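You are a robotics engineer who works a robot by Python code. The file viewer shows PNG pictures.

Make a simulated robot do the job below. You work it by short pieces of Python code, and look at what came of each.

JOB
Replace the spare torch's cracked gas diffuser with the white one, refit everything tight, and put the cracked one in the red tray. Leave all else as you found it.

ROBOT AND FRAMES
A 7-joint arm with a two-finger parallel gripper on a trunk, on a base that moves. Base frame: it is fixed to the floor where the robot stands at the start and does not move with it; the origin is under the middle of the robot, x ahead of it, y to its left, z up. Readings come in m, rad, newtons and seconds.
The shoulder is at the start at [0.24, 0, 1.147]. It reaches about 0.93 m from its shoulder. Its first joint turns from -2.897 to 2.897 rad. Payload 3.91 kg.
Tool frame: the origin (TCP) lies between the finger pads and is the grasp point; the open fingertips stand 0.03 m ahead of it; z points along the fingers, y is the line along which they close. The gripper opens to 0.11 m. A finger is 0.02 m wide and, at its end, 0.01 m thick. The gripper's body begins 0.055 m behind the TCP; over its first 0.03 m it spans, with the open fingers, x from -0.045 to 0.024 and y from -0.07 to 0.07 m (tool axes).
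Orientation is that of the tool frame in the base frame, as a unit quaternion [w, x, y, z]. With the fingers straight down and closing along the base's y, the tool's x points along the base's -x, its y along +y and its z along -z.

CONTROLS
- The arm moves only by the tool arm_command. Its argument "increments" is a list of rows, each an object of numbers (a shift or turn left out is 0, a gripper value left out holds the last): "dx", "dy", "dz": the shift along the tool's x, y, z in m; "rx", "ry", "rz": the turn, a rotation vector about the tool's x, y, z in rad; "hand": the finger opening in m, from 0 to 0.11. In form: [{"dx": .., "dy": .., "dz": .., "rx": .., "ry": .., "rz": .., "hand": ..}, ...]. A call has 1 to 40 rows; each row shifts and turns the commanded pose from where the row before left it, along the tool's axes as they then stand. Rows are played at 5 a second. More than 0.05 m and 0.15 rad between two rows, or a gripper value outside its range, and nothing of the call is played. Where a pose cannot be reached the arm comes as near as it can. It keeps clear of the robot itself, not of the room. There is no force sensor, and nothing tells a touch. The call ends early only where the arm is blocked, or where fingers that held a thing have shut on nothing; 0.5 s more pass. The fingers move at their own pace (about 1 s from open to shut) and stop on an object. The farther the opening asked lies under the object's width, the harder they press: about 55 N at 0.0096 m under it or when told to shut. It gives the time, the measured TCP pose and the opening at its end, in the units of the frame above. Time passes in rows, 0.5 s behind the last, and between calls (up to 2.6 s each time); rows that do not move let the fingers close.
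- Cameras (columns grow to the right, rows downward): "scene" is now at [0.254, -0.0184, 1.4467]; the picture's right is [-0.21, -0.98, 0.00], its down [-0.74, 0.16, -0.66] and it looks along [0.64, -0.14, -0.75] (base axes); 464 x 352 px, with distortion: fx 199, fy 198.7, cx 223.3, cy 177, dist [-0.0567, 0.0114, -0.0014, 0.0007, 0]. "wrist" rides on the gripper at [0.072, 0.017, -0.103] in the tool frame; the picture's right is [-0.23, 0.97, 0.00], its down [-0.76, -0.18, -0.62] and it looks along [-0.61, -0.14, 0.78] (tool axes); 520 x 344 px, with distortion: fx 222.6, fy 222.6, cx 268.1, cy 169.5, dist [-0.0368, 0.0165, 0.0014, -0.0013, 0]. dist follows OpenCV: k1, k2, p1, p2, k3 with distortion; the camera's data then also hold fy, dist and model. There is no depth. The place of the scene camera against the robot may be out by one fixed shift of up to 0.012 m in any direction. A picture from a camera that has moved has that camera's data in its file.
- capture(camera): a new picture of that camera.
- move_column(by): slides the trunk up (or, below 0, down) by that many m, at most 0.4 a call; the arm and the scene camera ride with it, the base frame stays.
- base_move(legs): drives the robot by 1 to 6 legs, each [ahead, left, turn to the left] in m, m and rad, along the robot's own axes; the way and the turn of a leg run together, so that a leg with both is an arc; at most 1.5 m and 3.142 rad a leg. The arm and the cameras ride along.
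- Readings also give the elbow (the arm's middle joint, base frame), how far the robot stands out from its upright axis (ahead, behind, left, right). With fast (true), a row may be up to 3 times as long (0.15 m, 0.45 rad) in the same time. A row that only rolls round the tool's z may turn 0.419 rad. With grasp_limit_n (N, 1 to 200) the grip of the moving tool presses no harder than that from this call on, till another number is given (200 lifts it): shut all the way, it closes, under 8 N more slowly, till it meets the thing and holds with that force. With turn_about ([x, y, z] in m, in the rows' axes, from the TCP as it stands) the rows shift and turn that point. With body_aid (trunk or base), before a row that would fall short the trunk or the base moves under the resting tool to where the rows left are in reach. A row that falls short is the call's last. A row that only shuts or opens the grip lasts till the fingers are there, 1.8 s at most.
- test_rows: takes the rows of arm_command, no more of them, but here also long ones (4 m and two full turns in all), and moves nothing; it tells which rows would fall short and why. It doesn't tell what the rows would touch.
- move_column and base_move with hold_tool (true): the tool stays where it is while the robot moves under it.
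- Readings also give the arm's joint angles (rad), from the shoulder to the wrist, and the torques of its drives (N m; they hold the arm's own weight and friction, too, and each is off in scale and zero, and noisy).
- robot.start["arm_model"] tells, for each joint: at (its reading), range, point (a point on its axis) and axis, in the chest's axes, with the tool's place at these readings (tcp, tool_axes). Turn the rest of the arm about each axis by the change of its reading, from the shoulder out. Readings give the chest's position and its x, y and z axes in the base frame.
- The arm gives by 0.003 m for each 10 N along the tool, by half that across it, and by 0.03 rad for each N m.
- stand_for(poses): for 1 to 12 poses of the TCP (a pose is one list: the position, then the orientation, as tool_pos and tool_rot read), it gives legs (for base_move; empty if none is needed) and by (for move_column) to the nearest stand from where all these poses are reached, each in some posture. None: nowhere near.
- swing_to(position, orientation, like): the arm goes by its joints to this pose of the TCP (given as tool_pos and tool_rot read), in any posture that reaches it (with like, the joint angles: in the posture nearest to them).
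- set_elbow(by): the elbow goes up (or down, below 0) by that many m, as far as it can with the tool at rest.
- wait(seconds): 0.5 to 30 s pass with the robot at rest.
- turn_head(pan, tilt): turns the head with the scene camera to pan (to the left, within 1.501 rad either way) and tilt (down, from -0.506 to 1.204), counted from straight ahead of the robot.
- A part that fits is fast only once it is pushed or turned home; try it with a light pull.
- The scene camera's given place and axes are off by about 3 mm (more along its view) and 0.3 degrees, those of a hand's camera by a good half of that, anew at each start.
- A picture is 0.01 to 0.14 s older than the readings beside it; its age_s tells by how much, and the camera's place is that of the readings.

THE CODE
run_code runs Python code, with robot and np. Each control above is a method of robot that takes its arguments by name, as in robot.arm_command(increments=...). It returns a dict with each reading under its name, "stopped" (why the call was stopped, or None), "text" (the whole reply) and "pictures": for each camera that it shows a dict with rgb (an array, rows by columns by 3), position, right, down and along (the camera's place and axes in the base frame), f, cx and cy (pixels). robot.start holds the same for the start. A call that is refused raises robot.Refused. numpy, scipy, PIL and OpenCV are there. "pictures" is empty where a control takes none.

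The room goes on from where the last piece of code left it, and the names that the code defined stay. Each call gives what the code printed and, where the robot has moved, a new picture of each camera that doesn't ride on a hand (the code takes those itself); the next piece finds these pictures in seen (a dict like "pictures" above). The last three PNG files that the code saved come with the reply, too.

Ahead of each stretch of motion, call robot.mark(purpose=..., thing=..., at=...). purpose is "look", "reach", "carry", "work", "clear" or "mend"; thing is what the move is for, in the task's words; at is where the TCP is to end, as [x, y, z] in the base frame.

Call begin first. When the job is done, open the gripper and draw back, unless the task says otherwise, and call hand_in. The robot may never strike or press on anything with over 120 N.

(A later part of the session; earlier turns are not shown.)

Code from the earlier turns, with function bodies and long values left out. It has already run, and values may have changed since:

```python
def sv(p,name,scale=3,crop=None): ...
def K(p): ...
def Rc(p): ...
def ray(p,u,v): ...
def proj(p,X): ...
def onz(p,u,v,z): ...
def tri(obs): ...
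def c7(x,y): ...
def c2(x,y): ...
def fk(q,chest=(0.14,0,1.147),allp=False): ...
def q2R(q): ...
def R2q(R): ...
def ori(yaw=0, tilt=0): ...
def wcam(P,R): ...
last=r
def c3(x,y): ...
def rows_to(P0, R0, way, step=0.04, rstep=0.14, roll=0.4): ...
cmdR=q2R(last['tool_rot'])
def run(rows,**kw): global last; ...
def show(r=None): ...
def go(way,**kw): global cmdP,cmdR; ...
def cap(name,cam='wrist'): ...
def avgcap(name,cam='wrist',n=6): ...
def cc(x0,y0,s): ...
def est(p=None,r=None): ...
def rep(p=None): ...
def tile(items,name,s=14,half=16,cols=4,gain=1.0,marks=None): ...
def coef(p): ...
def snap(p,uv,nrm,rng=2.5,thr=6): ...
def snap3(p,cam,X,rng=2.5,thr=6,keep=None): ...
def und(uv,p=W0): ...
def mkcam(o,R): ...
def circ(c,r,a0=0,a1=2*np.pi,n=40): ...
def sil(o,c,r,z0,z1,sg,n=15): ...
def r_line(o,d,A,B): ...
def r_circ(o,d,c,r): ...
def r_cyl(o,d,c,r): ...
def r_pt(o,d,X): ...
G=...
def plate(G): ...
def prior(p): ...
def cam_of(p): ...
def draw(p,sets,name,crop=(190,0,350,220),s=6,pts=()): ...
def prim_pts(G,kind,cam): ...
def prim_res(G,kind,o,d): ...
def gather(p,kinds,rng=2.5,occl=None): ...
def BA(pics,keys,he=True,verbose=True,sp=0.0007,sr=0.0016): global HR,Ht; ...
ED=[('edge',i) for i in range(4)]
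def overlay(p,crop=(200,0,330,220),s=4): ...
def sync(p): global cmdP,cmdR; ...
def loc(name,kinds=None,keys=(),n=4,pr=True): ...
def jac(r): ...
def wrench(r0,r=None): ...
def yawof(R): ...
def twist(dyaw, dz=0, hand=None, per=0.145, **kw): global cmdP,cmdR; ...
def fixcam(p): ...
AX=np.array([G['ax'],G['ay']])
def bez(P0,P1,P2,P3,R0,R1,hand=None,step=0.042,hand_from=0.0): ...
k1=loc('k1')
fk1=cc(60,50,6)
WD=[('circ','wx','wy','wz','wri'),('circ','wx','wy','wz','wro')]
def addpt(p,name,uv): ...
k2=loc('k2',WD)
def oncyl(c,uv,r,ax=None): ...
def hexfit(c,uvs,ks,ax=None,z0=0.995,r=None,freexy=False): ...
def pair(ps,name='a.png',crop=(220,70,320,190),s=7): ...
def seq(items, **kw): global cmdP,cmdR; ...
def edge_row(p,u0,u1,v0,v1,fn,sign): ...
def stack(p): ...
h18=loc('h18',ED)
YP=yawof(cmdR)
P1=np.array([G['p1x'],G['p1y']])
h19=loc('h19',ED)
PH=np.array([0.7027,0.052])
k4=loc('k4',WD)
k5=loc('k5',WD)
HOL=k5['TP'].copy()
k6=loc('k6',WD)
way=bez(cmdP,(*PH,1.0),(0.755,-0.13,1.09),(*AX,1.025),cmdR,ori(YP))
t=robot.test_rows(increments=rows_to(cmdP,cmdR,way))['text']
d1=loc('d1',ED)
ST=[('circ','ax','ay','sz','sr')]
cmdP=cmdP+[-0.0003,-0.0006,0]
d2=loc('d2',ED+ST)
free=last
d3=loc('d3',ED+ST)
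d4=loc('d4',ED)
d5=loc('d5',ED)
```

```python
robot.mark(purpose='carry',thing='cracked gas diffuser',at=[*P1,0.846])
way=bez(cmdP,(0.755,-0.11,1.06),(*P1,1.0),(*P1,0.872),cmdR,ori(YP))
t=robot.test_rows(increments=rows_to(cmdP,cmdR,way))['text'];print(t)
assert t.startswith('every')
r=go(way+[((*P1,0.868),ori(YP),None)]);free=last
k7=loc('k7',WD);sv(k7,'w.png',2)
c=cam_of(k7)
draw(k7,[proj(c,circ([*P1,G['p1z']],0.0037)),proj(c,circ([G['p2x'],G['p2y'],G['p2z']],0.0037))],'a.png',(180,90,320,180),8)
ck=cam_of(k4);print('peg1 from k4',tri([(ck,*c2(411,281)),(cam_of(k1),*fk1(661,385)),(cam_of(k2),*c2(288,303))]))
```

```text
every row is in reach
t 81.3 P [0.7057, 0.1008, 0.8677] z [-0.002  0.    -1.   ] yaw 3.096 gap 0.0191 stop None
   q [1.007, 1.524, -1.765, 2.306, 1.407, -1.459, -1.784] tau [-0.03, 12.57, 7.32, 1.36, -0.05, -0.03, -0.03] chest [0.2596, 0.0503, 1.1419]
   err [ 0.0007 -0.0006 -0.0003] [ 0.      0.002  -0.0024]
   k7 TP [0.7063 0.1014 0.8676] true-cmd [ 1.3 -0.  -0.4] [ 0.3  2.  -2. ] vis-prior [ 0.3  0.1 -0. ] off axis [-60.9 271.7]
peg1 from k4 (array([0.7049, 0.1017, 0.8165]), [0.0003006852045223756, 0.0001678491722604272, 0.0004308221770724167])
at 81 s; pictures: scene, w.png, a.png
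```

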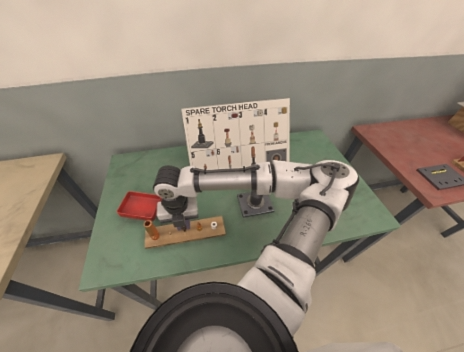

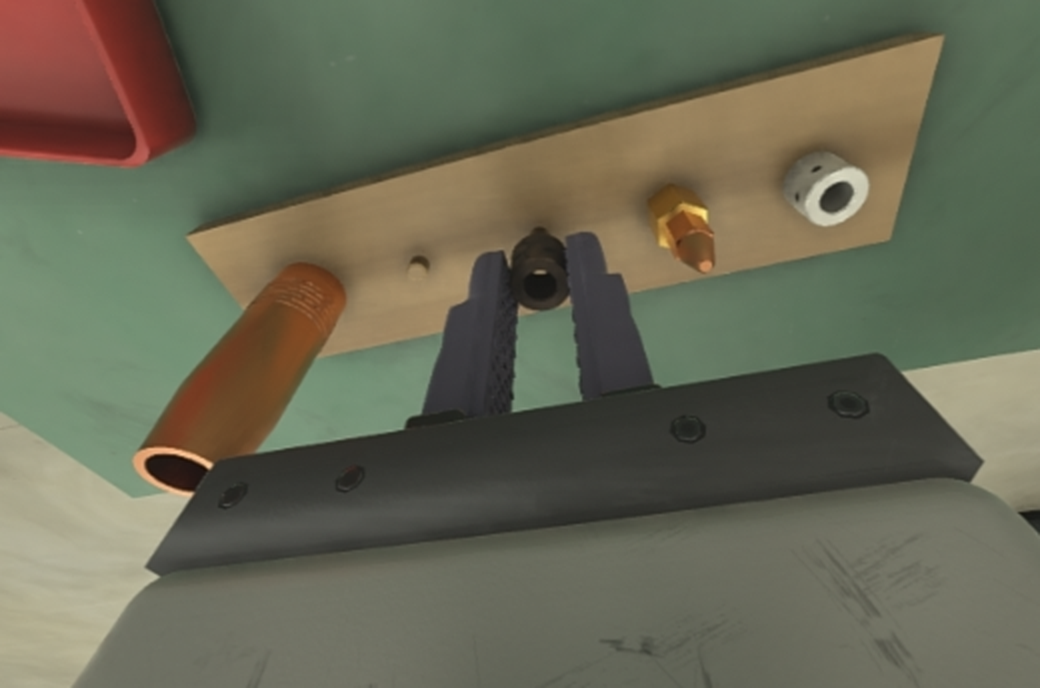

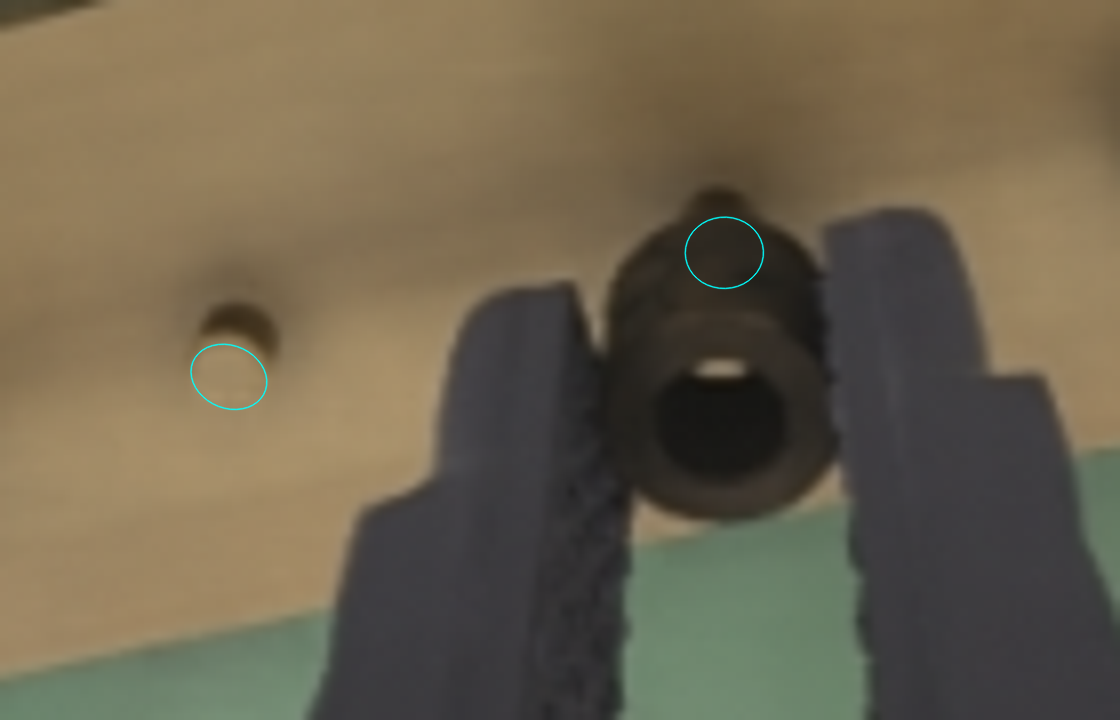

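```python
PC=P1+[-0.0002,0.0003]
r=go([((*PC,0.8452),ori(YP),None,0.006)]);print(wrench(free))
k8=loc('k8',WD);pair([k7,k8])
```

```text
t 82.4 P [0.7039, 0.1013, 0.8455] z [ 0.  0. -1.] yaw 3.096 gap 0.0191 stop None
   q [0.998, 1.506, -1.826, 2.292, 1.353, -1.424, -1.78] tau [-0.86, 10.87, 5.71, 1.2, -0.01, 0.17, -0.01] chest [0.2601, 0.0495, 1.1425]
   err [-0.0009 -0.0004  0.0003] [-0.     -0.     -0.0024]
[ 0.37  2.85 -6.21 -0.36  0.07 -0.02]
   k8 TP [0.7053 0.1014 0.8456] true-cmd [ 0.6 -0.3  0.4] [-0.5  0.6 -0.9] vis-prior [ 0.6 -0.1 -0. ] off axis [-61.9 271.8]
at 82 s; pictures: scene, a.png
```

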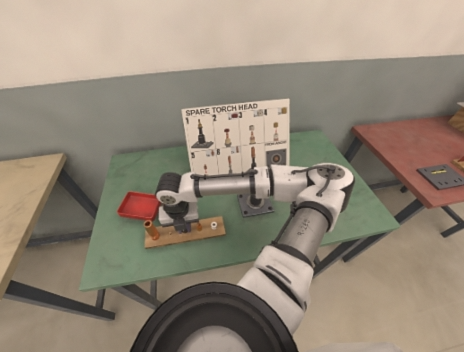

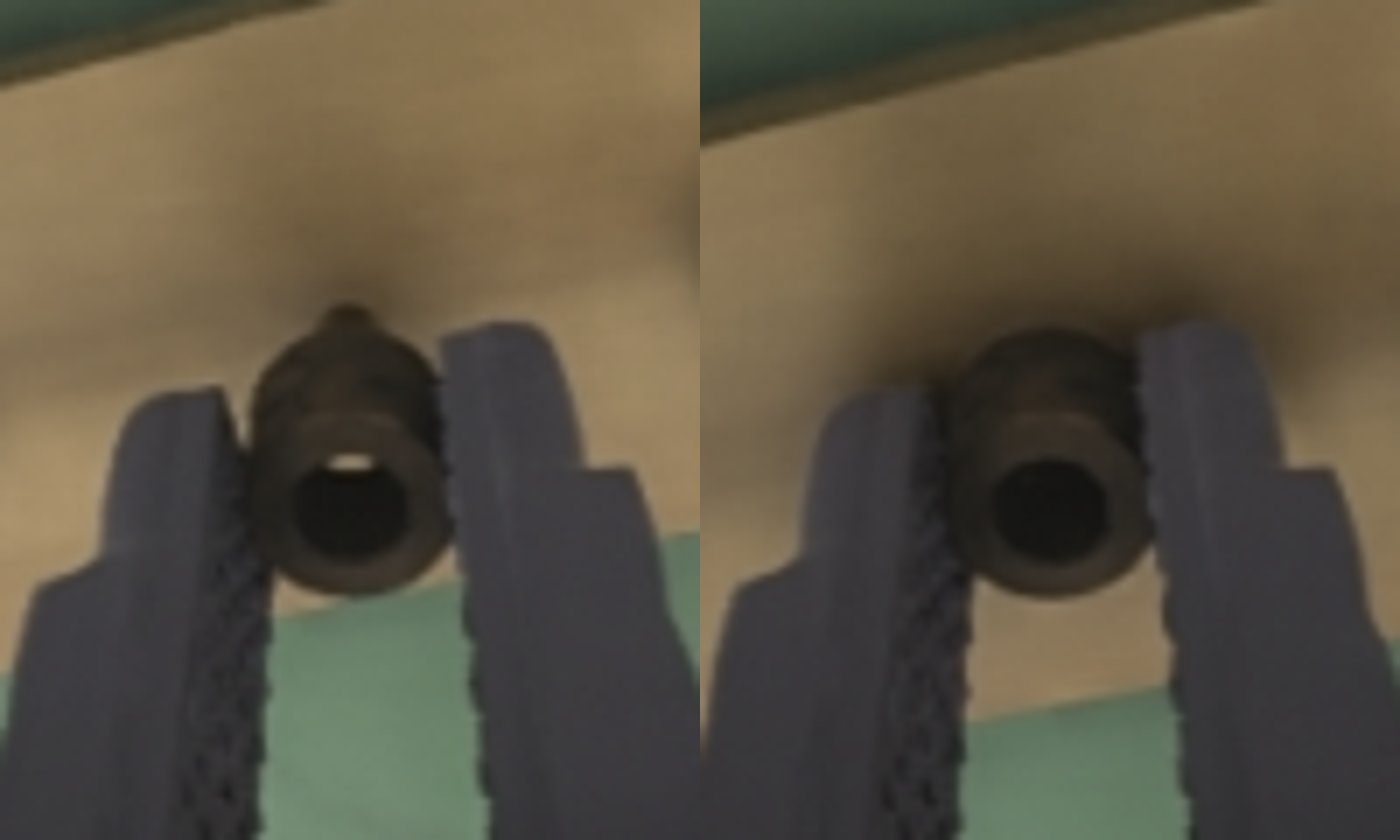

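```python
CRK=k8['TP'].copy()
PW=np.array([G['wx'],G['wy']])
robot.mark(purpose='clear',thing='cracked gas diffuser',at=[*PC,0.885])
r=go([((*PC,0.8452),ori(YP),0.031),((*PC,0.885),ori(YP),0.031,0.02)])
k9=loc('k9',WD)
robot.mark(purpose='reach',thing='white gas diffuser',at=[*PW,0.846])
way=bez(cmdP,(PC[0],PC[1]-0.005,0.93),(*PW,0.945),(*PW,0.875),cmdR,ori(YP),step=0.028)
print(np.array([w_[0] for w_ in way]))
r=go(way+[((*PW,0.866),ori(YP),None)])
k10=loc('k10',WD);print('off white',(k10['TP'][:2]-PW)*1e3);pair([k9,k10])
```

```text
t 83.9 P [0.704, 0.1004, 0.885] z [ 0.002 -0.    -1.   ] yaw 3.096 gap 0.0314 stop None
   q [1.012, 1.548, -1.726, 2.321, 1.445, -1.471, -1.78] tau [-0.03, 12.42, 7.15, 0.86, 0.1, -0.11, -0.09] chest [0.2602, 0.0496, 1.1423]
   err [-0.0008 -0.0013  0.    ] [-0.     -0.002  -0.0024]
   k9 TP [0.7048 0.1006 0.8848] true-cmd [ 0.  -1.1 -0.2] [ 0.4 -2.5 -1.9] vis-prior [-0.4 -0.4  0.5] off axis [-62.4 270.9]
[[0.7045 0.0942 0.9028]
 [0.7037 0.0747 0.9174]
 [0.7024 0.0458 0.9231]
 [0.7011 0.018  0.914 ]
 [0.7005 0.0039 0.8942]
 [0.7004 0.0009 0.875 ]]
t 85.6 P [0.6996, -0.0003, 0.8659] z [ 0.  0. -1.] yaw 3.096 gap 0.0314 stop None
   q [1.304, 1.538, -1.782, 2.327, 1.401, -1.44, -2.061] tau [0.09, 11.99, 7.01, 1.29, -0.06, -0.05, -0.03] chest [0.2612, 0.0501, 1.1437]
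   err [-0.0008 -0.0012 -0.0001] [-0.     -0.     -0.0024]
   k10 TP [0.7003 0.0004 0.8663] true-cmd [-0.1 -0.5  0.3] [ 0.5 -0.5 -0.9] vis-prior [-0.  -0.7  0. ] off axis [-66.9 170.8]
off white [-0.0721 -0.502 ]
at 86 s; pictures: scene, a.png
```

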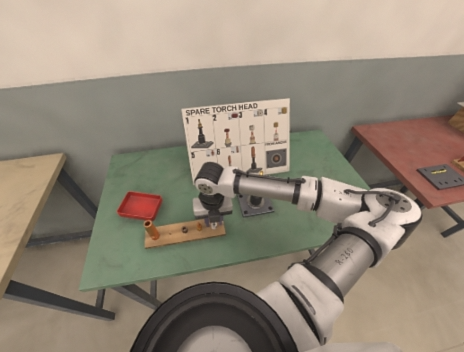

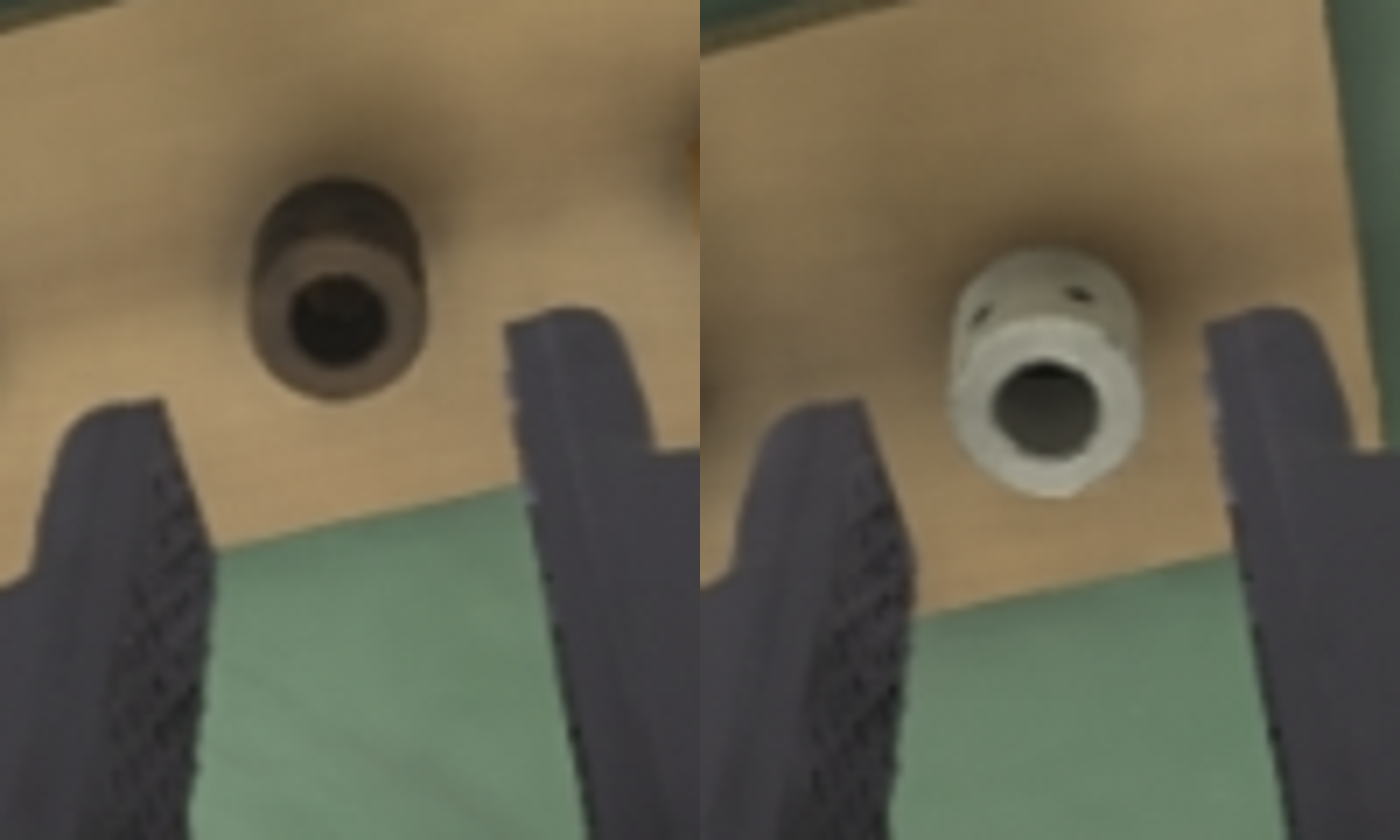

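```python
r=go([((*(PW+[0,0.0003]),0.8452),ori(YP),None,0.011),((*(PW+[0,0.0003]),0.8452),ori(YP),None),((*(PW+[0,0.0003]),0.8452),ori(YP),0.0)],grasp_limit_n=15)
k11=loc('k11',WD);print('off white',(k11['TP'][:2]-PW)*1e3);pair([d4,k11])
```

```text
t 88.1 P [0.6992, 0.0003, 0.8459] z [ 0.  0. -1.] yaw 3.098 gap 0.0193 stop None
   q [1.297, 1.524, -1.84, 2.311, 1.351, -1.407, -2.058] tau [-0.24, 12.17, 6.9, 1.47, -0.01, -0.06, -0.05] chest [0.2588, 0.0498, 1.1423]
   err [-0.0012 -0.0009  0.0007] [-0.     -0.     -0.0004]
   k11 TP [0.6997 0.0008 0.8453] true-cmd [-0.7 -0.4  0.1] [-0.3 -0.4 -0.7] vis-prior [ 0.5  0.2 -0.1] off axis [-67.5 171.2]
off white [-0.6934 -0.1063]
at 88 s; pictures: scene, a.png
```

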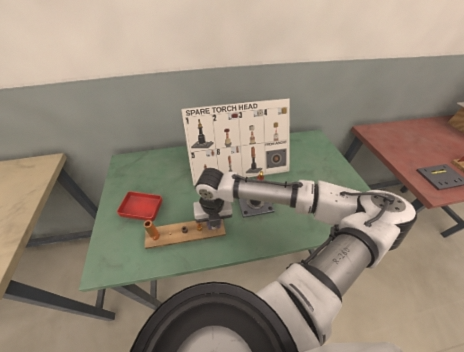

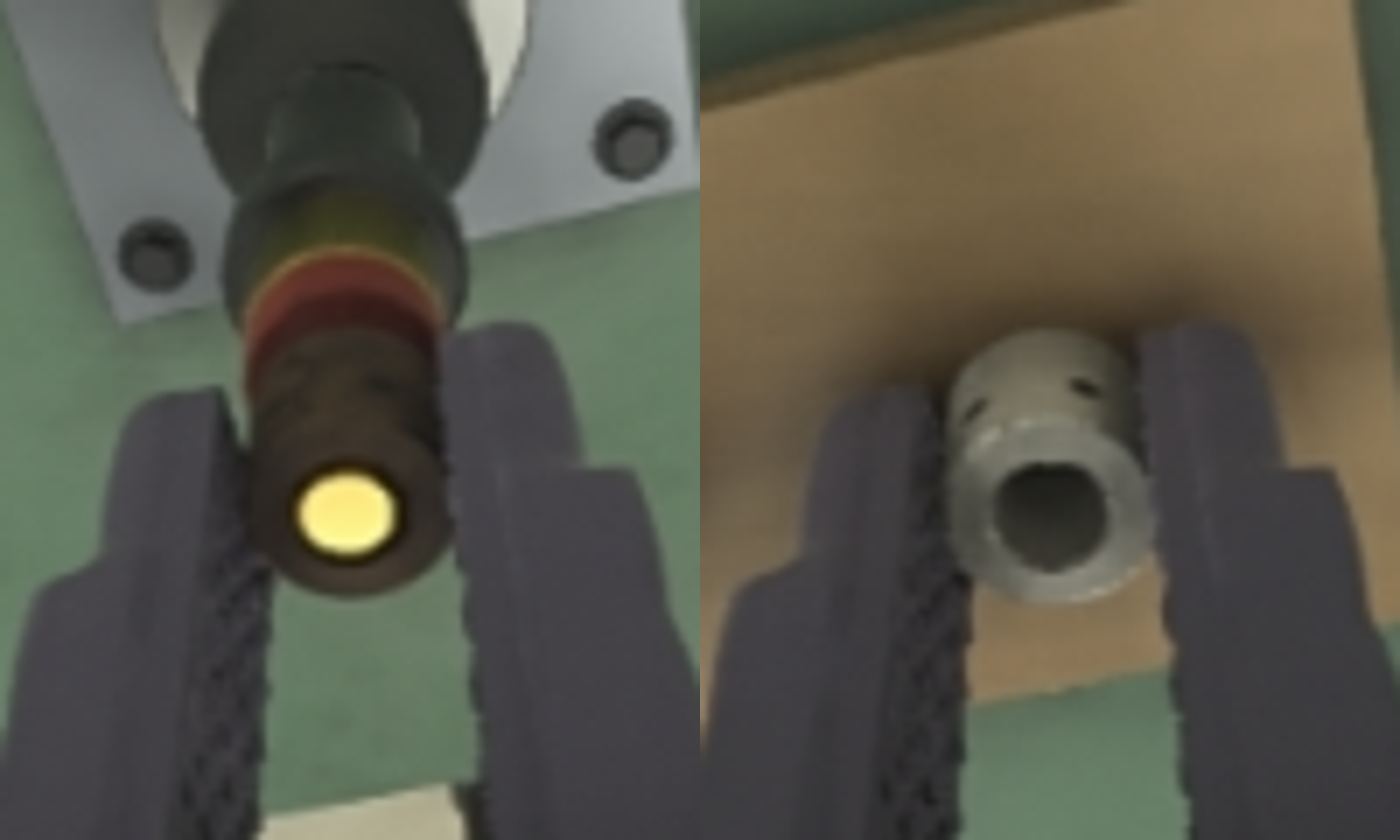

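```python
robot.mark(purpose='carry',thing='white gas diffuser',at=[*AX,0.9935])
p0=np.array([*cmdP[:2],0.862])
way=[(p0,ori(YP),None)]+bez(p0,(*PW,1.02),(0.758,-0.14,1.10),(*AX,1.042),cmdR,ori(YP))+[((*AX,1.032),ori(YP),None,0.005)]
print(np.array([w_[0] for w_ in way]))
r=go(way);free=last
e1=loc('e1',ED);pair([d5,e1])
```

```text
[[ 0.7004  0.0012  0.862 ]
 [ 0.7009 -0.0002  0.8887]
 [ 0.703  -0.0053  0.9187]
 [ 0.7074 -0.0161  0.953 ]
 [ 0.7149 -0.0348  0.989 ]
 [ 0.7254 -0.061   1.0217]
 [ 0.7376 -0.0918  1.0462]
 [ 0.7499 -0.1231  1.0593]
 [ 0.7606 -0.1514  1.0586]
 [ 0.7671 -0.1704  1.042 ]
 [ 0.7671 -0.1704  1.032 ]]
t 91.0 P [0.7648, -0.1704, 1.0334] z [ 0.  0. -1.] yaw 3.098 gap 0.0193 stop None
   q [1.466, 1.695, -1.41, 1.92, 1.742, -1.677, -2.625] tau [-0.05, 14.66, 8.31, -1.18, -0.08, 0.0, -0.04] chest [0.2599, 0.0496, 1.1434]
   err [-0.0023  0.      0.0014] [-0.     -0.     -0.0004]
   e1 TP [ 0.7666 -0.1695  1.0327] true-cmd [-0.6  1.   0.7] [ 0.1 -1.2 -0.8] vis-prior [0.5 0.  0.2] off axis [-0.6  0.9]
at 91 s; pictures: scene, a.png
```

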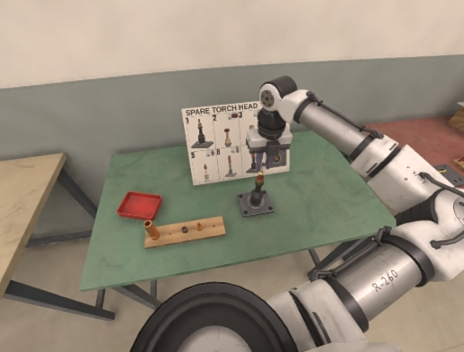

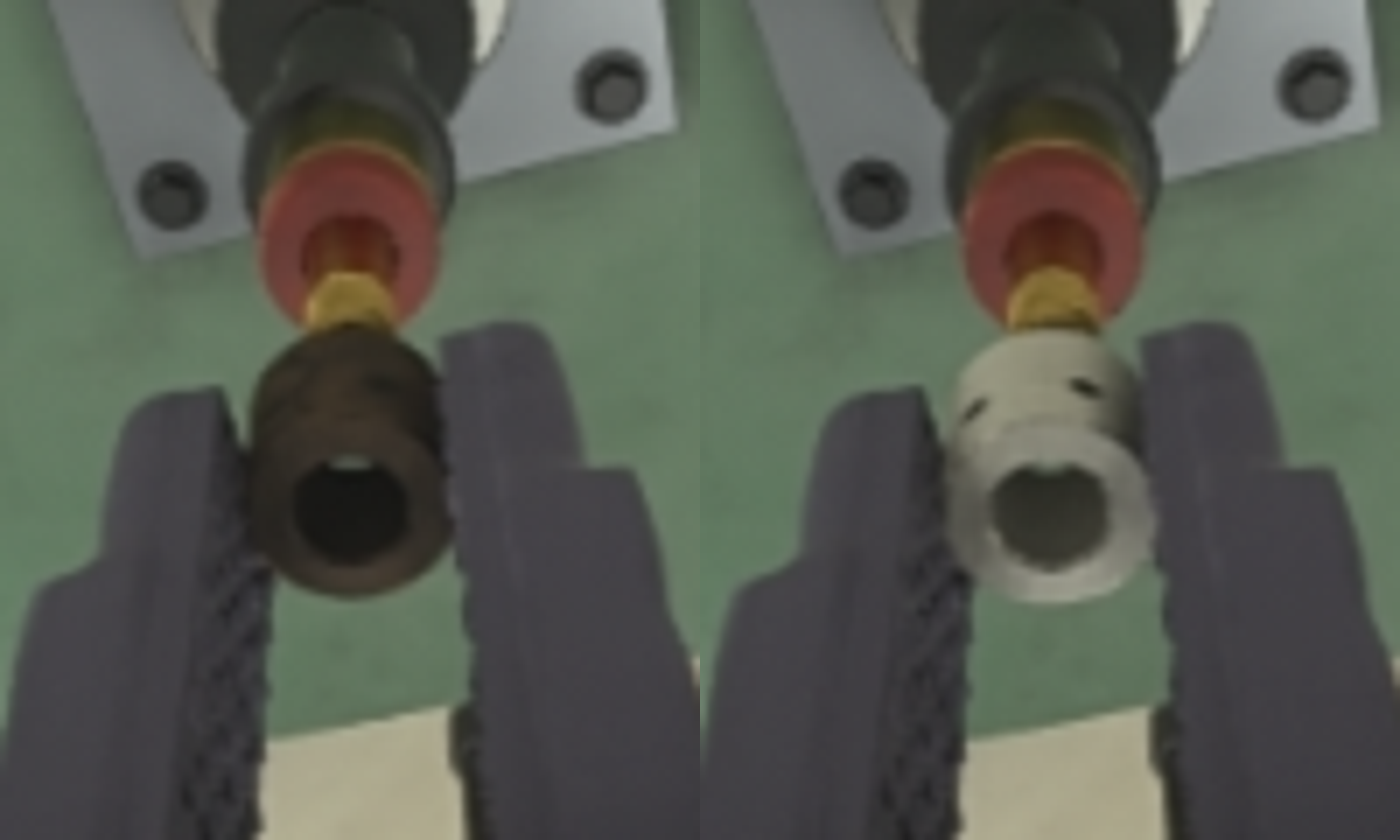

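```python
cmdP=cmdP+[-0.0005,0.0007,0.0004]
r=go([((*AX,1.021),ori(YP),None,0.006),((*AX,1.0145),ori(YP),None,0.0035)]);print(wrench(free))
e2=loc('e2',ED);pair([e1,e2])
```

```text
t 92.2 P [0.7661, -0.1718, 1.0151] z [ 0.  0. -1.] yaw 3.098 gap 0.0193 stop None
   q [1.468, 1.669, -1.436, 1.927, 1.709, -1.662, -2.625] tau [-0.01, 14.36, 8.26, -1.03, -0.15, 0.03, -0.03] chest [0.26, 0.0496, 1.1434]
   err [-0.001  -0.0014  0.0006] [-0.     -0.     -0.0004]
[-0.58  0.17 -0.62 -0.07 -0.18 -0.01]
   e2 TP [ 0.7672 -0.1707  1.0155] true-cmd [ 0.1 -0.2  1. ] [ 0.7 -1.3 -0.7] vis-prior [0.5 0.  0. ] off axis [ 0.  -0.3]
at 92 s; pictures: scene, a.png
```

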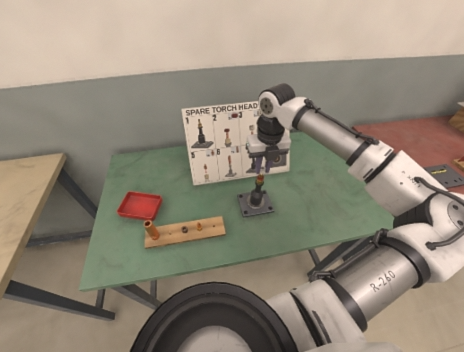

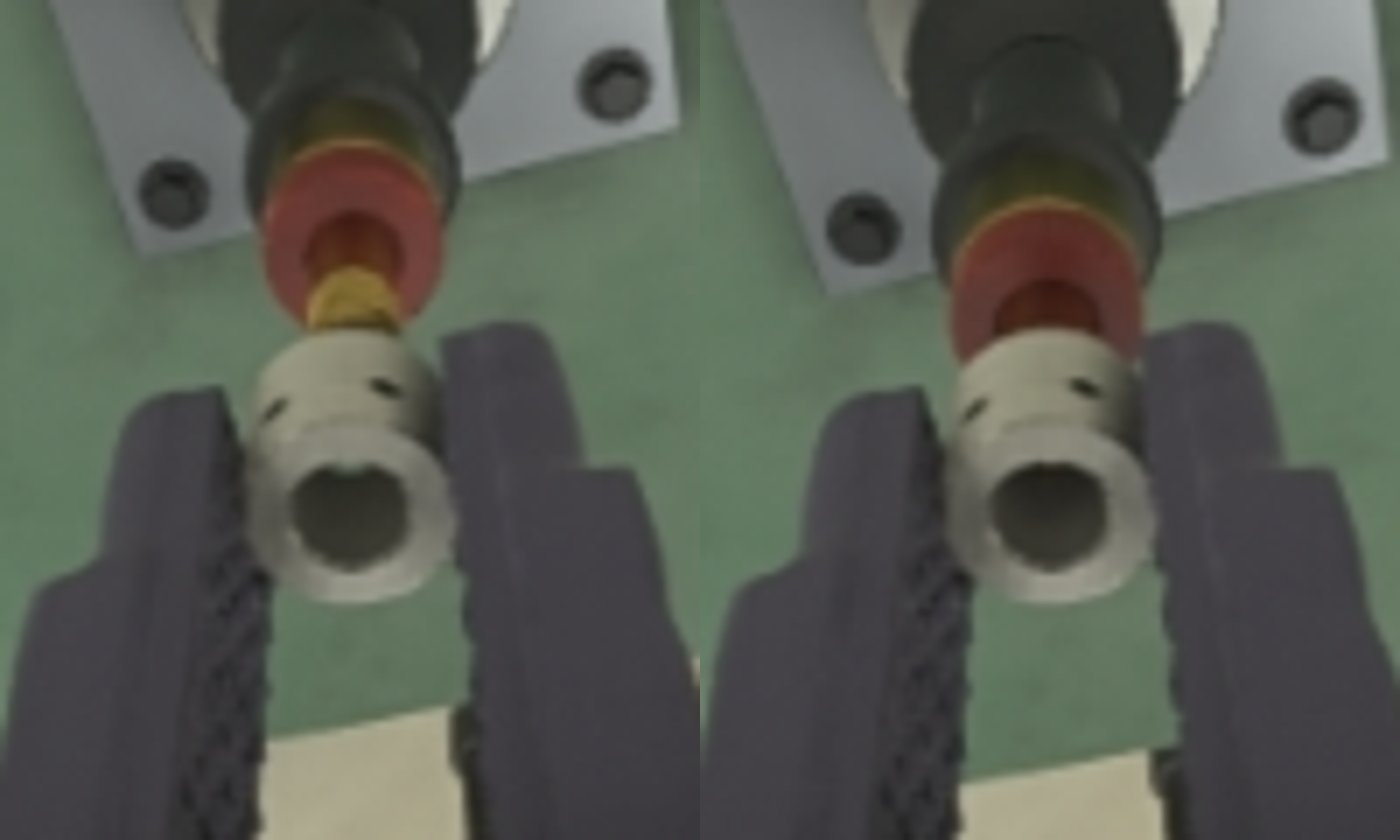

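```python
r=go([((*AX,1.006),ori(YP),None,0.0045)]);print(wrench(free))
if wrench(free)[2]>-4:
    r=go([((*AX,0.996),ori(YP),None,0.005),((*AX,0.9912),ori(YP),None,0.003)]);print(wrench(free))
e3=loc('e3',ED+ST);pair([d3,e3])
```

```text
t 92.8 P [0.7659, -0.1715, 1.0075] z [-0.002  0.    -1.   ] yaw 3.098 gap 0.0193 stop None
   q [1.466, 1.656, -1.449, 1.929, 1.695, -1.656, -2.625] tau [-0.92, 13.55, 7.44, -1.6, -0.6, 0.64, -0.04] chest [0.2595, 0.0497, 1.1435]
   err [-0.0012 -0.0011  0.0015] [ 0.      0.002  -0.0004]
[ 4.01 -0.11 -4.11 -0.14  0.01  0.  ]
   e3 TP [ 0.7673 -0.1705  1.0084] true-cmd [ 0.1 -0.1  2.4] [ 0.4 -0.1  0. ] vis-prior [0.6 0.1 0.6] off axis [ 0.1 -0.2]
at 93 s; pictures: scene, a.png
```

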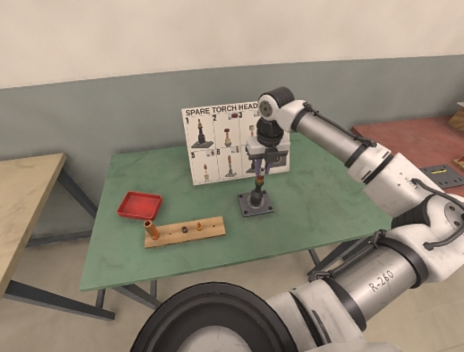

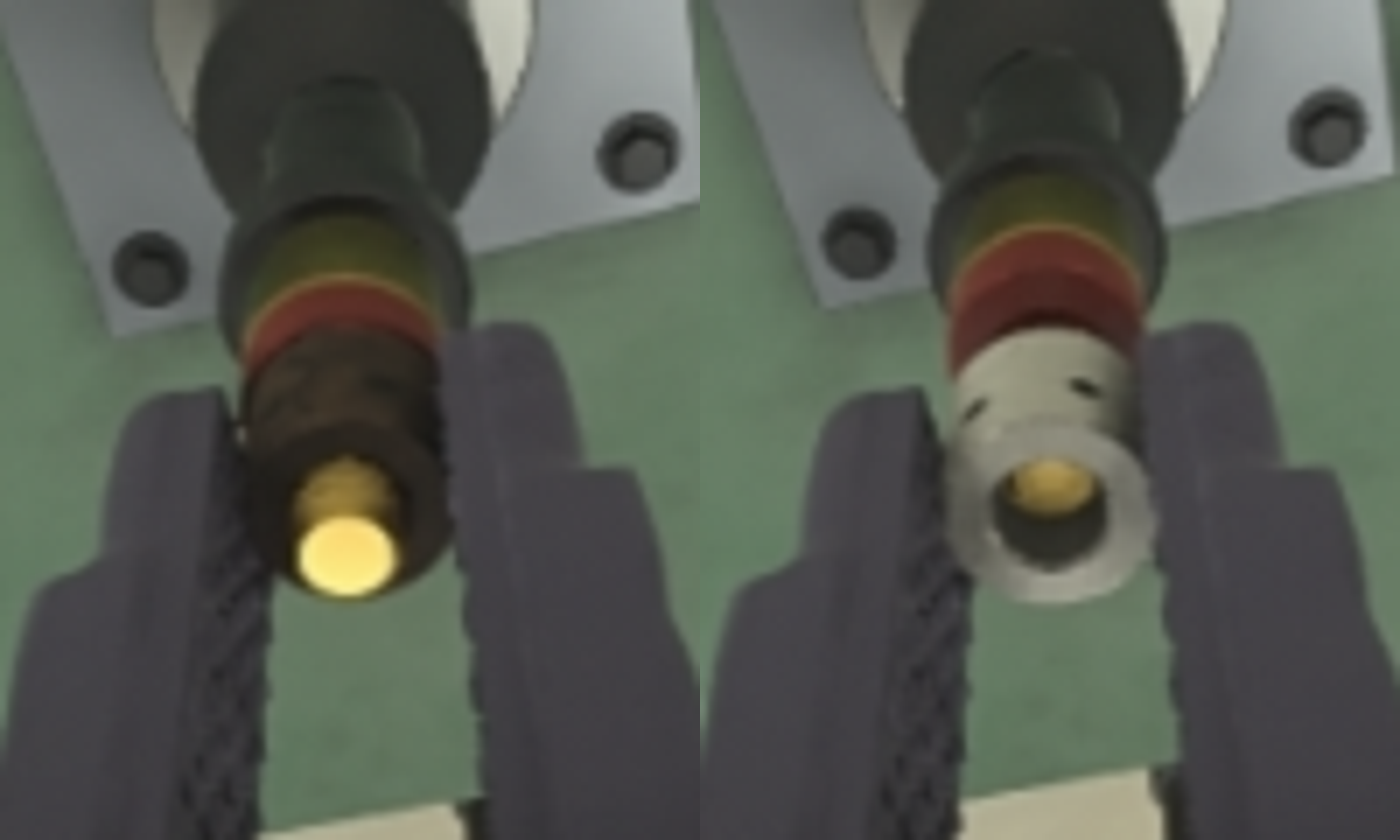

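```python
cmdP=cmdP+[0.0005,0,0]
r=go([((*AX,1.001),ori(YP),None,0.003)]);print(wrench(free))
e4=loc('e4',ED)
if wrench(free)[2]>-6:
    r=go([((*AX,0.9912),ori(YP),None,0.0035)]);print(wrench(free))
e5=loc('e5',ED+ST);pair([d3,e5])
```

```text
t 93.6 P [0.7653, -0.172, 1.0004] z [-0.002  0.    -1.   ] yaw 3.098 gap 0.0193 stop None
   q [1.468, 1.66, -1.468, 1.932, 1.693, -1.637, -2.625] tau [-0.88, 14.38, 8.28, -1.9, -0.54, 0.35, 0.0] chest [0.2598, 0.0497, 1.1433]
   err [-0.0018 -0.0016 -0.0006] [ 0.      0.002  -0.0004]
[ 4.53 -0.38 -1.1  -0.16  0.4  -0.04]
   e4 TP [ 0.7674 -0.1705  1.0015] true-cmd [ 0.3 -0.1  0.5] [ 0.6  1.8 -0.3] vis-prior [ 0.6 -0.2  0.6] off axis [ 0.2 -0.1]
t 94.5 P [0.7656, -0.1713, 0.9924] z [ 0.     0.002 -1.   ] yaw 3.098 gap 0.0193 stop None
   q [1.47, 1.646, -1.48, 1.937, 1.674, -1.628, -2.623] tau [0.01, 13.85, 7.64, -1.2, -0.58, 0.38, -0.02] chest [0.2595, 0.0497, 1.1435]
   err [-0.0015 -0.0009  0.0012] [ 0.002  -0.     -0.0004]
[ 0.18 -0.25 -3.4  -0.21 -0.53 -0.02]
   e5 TP [ 0.767  -0.1707  0.9932] true-cmd [-0.1 -0.2  2. ] [ 1.7 -1.2 -0.4] vis-prior [ 0.6 -0.2  0.7] off axis [-0.2 -0.3]
at 94 s; pictures: scene, a.png
```

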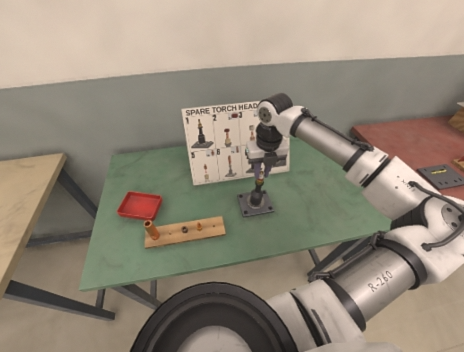

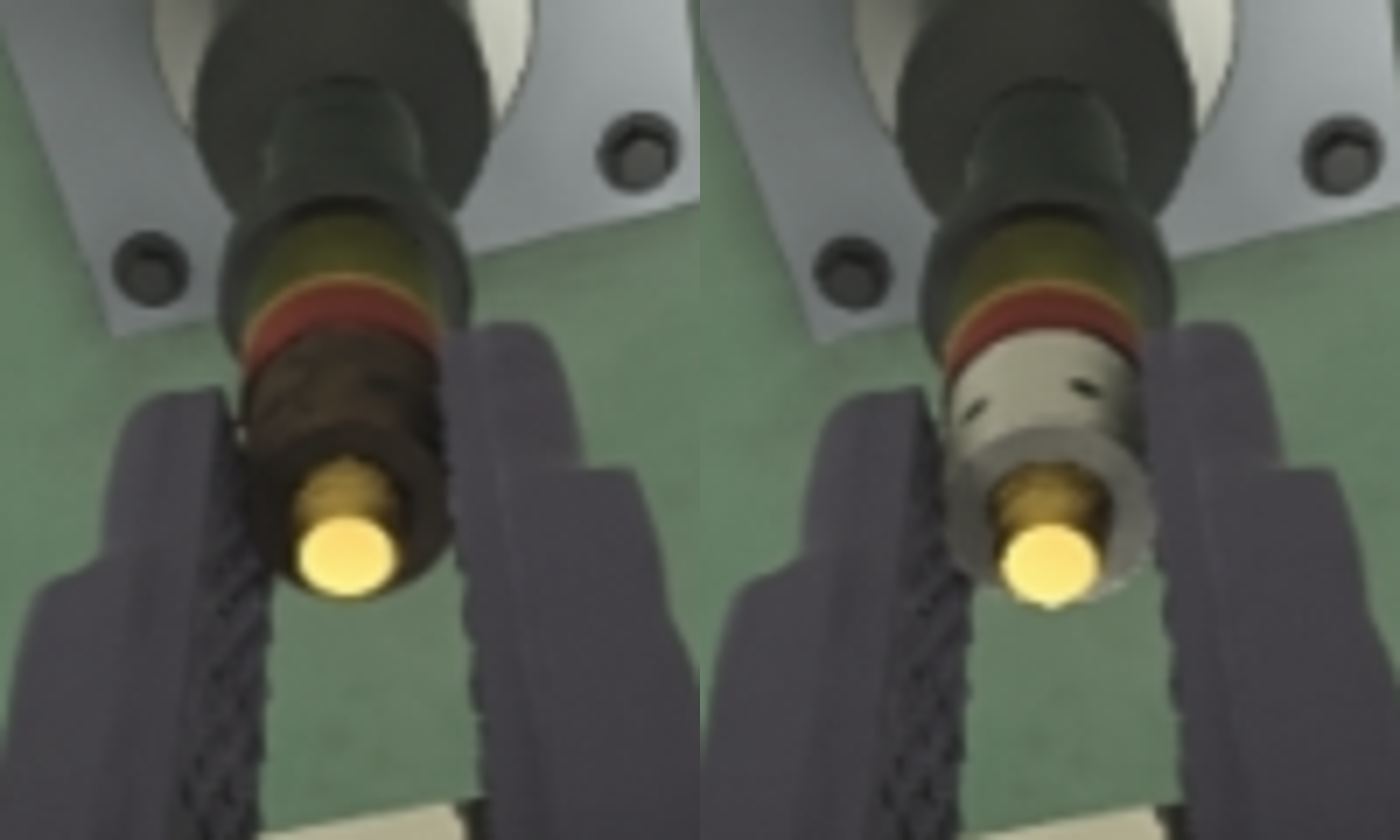

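```python
robot.mark(purpose='clear',thing='white gas diffuser',at=[*AX,1.028])
r=go([((*AX,0.9925),ori(YP),None),((*AX,0.9925),ori(YP),0.031),((*AX,1.028),ori(YP),0.031,0.02)])
e6=loc('e6',ED+ST)
robot.mark(purpose='reach',thing='brass tip holder with contact tip',at=HOL.tolist())
way=bez(cmdP,(0.755,-0.11,1.06),(*HOL[:2],1.0),(*HOL[:2],0.905),cmdR,ori(YP))
r=go(way+[((*HOL[:2],0.895),ori(YP),None)])
k12=loc('k12');pair([e6,k12])
```

```text
t 96.2 P [0.7672, -0.1733, 1.0298] z [ 0.  0. -1.] yaw 3.098 gap 0.0313 stop None
   q [1.464, 1.691, -1.417, 1.913, 1.737, -1.674, -2.632] tau [-0.25, 14.34, 8.14, -1.51, -0.01, -0.01, -0.05] chest [0.2598, 0.0498, 1.1424]
   err [ 0.0001 -0.0029  0.0018] [-0.     -0.     -0.0004]
   e6 TP [ 0.7684 -0.1715  1.0303] true-cmd [ 1.3 -1.   2.3] [ 1.  -2.1  0.7] vis-prior [0.7 0.2 0.9] off axis [ 1.2 -1.1]
t 98.3 P [0.7042, 0.0525, 0.8954] z [ 0.  0. -1.] yaw 3.098 gap 0.0313 stop None
   q [1.155, 1.607, -1.709, 2.339, 1.501, -1.447, -1.911] tau [0.29, 11.62, 6.72, 0.25, -0.08, 0.04, -0.09] chest [0.2588, 0.0497, 1.1393]
   err [0.0005 0.0003 0.0004] [-0.     -0.     -0.0004]
   k12 TP [0.7039 0.0527 0.8957] true-cmd [0.2 0.5 0.7] [ 0.2 -0.5 -1.1] vis-prior [0. 0. 0.] off axis [-63.3 223. ]
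at 98 s; pictures: scene, a.png
```

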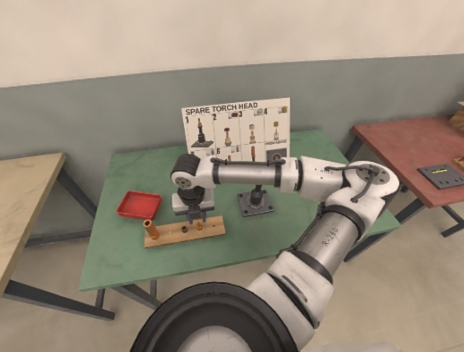

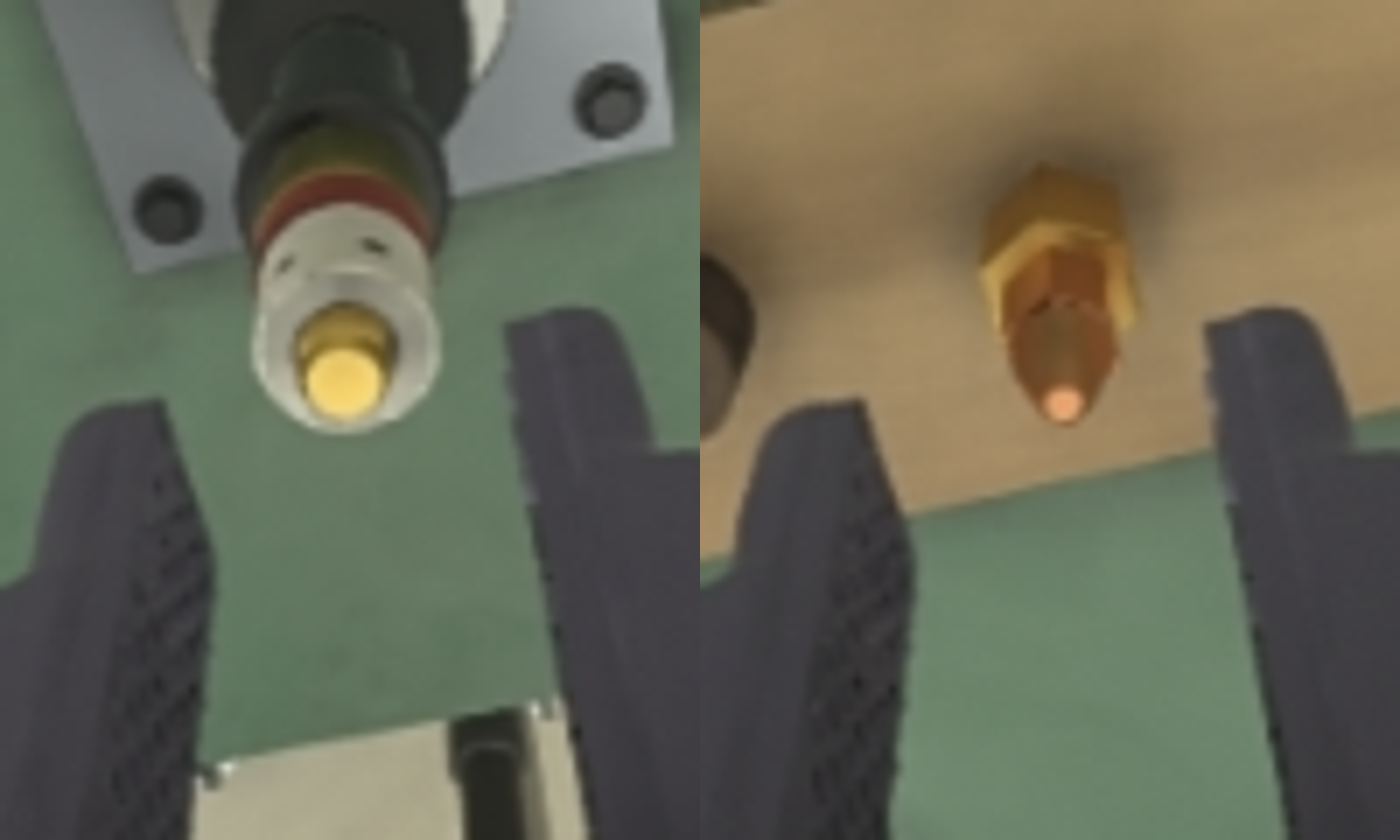

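```python
fp=cc(220,70,7)
c=cam_of(k12);T=onz(c,*fp(1062-700,403),0.854);print('tip',T,(T[:2]-k12['TP'][:2])*1e3)
T6=onz(cam_of(k6),*fp(355,381),0.854);T5=onz(cam_of(k5),*fp(1056-700,705),0.854);print(T6,T5,(T5[:2]-k5['TP'][:2])*1e3)
cmdP=k12['TP'].copy()
PH2=T[:2]-(T5[:2]-k5['TP'][:2])
r=go([((*PH2,0.8455),ori(YP),0.026,0.017)])
k13=loc('k13');pair([k5,k13])
```

```text
tip [0.7024 0.0519 0.854 ] [-1.4456 -0.7763]
[0.7029 0.052  0.854 ] [0.7024 0.0525 0.854 ] [-1.332   0.3471]
t 99.5 P [0.7031, 0.0497, 0.8447] z [-0.002  0.    -1.   ] yaw 3.096 gap 0.0253 stop None
   q [1.145, 1.532, -1.855, 2.304, 1.351, -1.388, -1.911] tau [-0.29, 12.54, 7.03, 1.74, 0.06, -0.08, 0.0] chest [0.26, 0.05, 1.1474]
   err [-0.0007 -0.0018 -0.0008] [ 0.      0.002  -0.0024]
   k13 TP [0.7035 0.0505 0.8454] true-cmd [-0.3 -1.  -0.1] [ 0.3  1.5 -2.4] vis-prior [0. 0. 0.] off axis [-63.7 220.8]
at 100 s; pictures: scene, a.png
```

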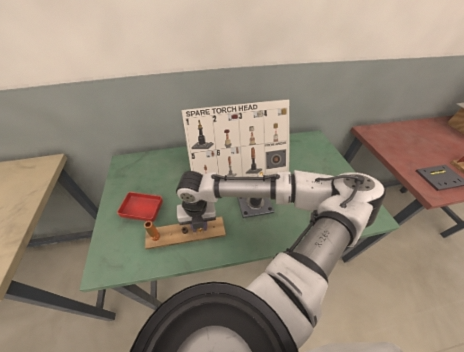

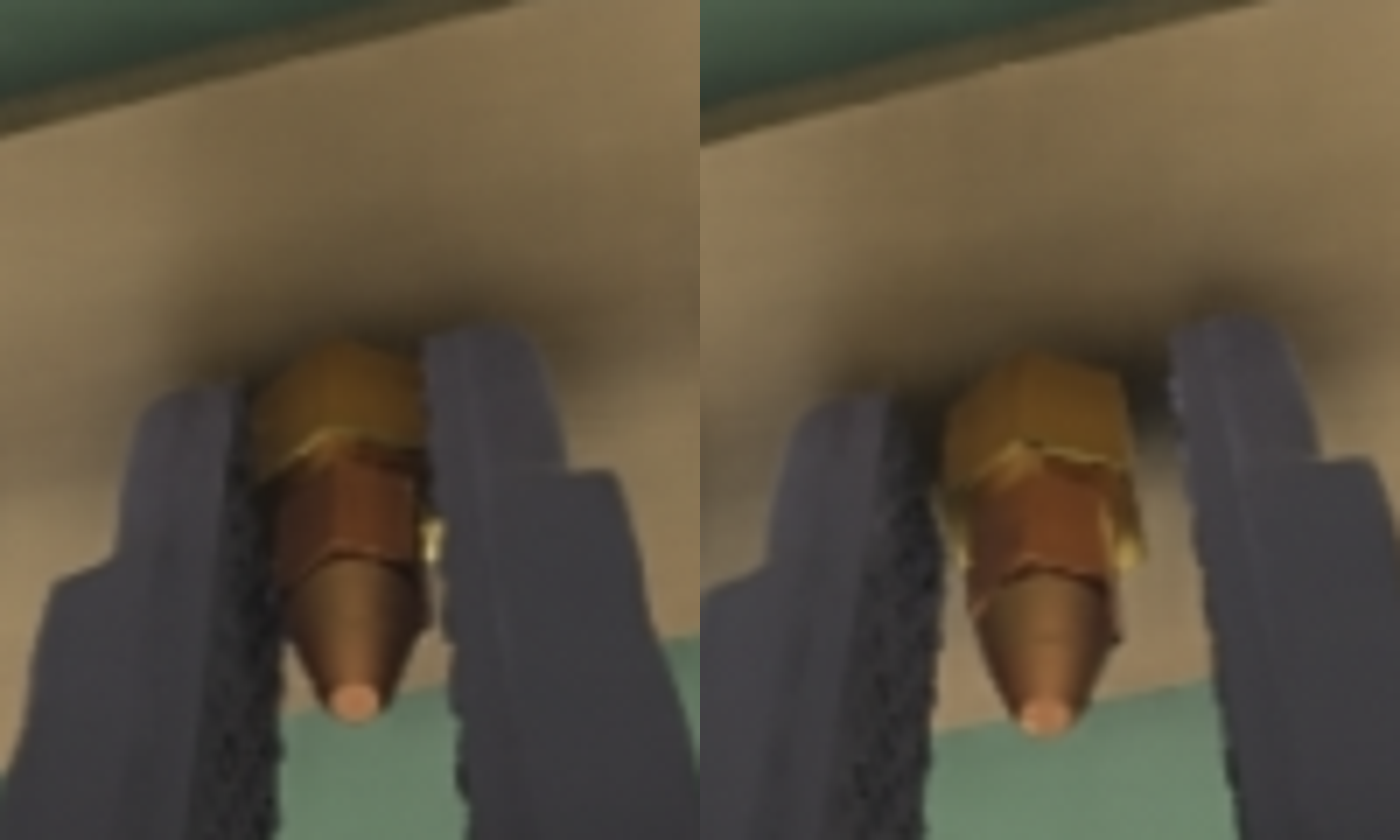

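```python
r=seq([('m',-0.0008,0.0008,0.0),('h',0.0)],grasp_limit_n=200)
k14=loc('k14')
assert 0.0155<last['finger_gap']<0.0172
robot.mark(purpose='carry',thing='brass tip holder with contact tip',at=[*AX,1.016])
cmdP=cmdP+[-0.0002,-0.0007,0]
p0=np.array([*cmdP[:2],0.862])
way=[(p0,ori(YP),None)]+bez(p0,(*p0[:2],1.02),(0.758,-0.14,1.10),(*AX,1.042),cmdR,ori(YP))+[((*AX,1.032),ori(YP),None,0.005)]
r=go(way);free=last
g1=loc('g1',ED);pair([h18,k14,g1],crop=(230,70,310,190),s=6)
```

```text
t 100.2 P [0.7031, 0.0497, 0.8448] z [-0.002  0.    -1.   ] yaw 3.096 gap 0.0161 stop None
   q [1.145, 1.534, -1.855, 2.304, 1.351, -1.388, -1.911] tau [-0.37, 12.17, 6.96, 1.27, -0.02, -0.08, -0.04] chest [0.26, 0.05, 1.1474]
   k14 TP [0.7036 0.0503 0.8455] true-cmd [ 0.6 -2.1  0. ] [-0.4  1.1 -2.4] vis-prior [0. 0. 0.] off axis [-63.6 220.6]
t 103.2 P [0.765, -0.1725, 1.0305] z [-0.002  0.    -1.   ] yaw 3.096 gap 0.0161 stop None
   q [1.468, 1.688, -1.419, 1.92, 1.733, -1.674, -2.628] tau [-0.48, 14.68, 8.46, -0.97, 0.04, 0.03, 0.0] chest [0.2601, 0.0499, 1.1469]
   err [-0.0021 -0.0021 -0.0015] [ 0.      0.002  -0.0024]
   g1 TP [ 0.7667 -0.1715  1.0316] true-cmd [-0.5 -1.  -0.4] [-0.6  1.2 -1.1] vis-prior [ 0.3 -0.1  0.4] off axis [-0.5 -1.1]
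at 103 s; pictures: scene, a.png
```

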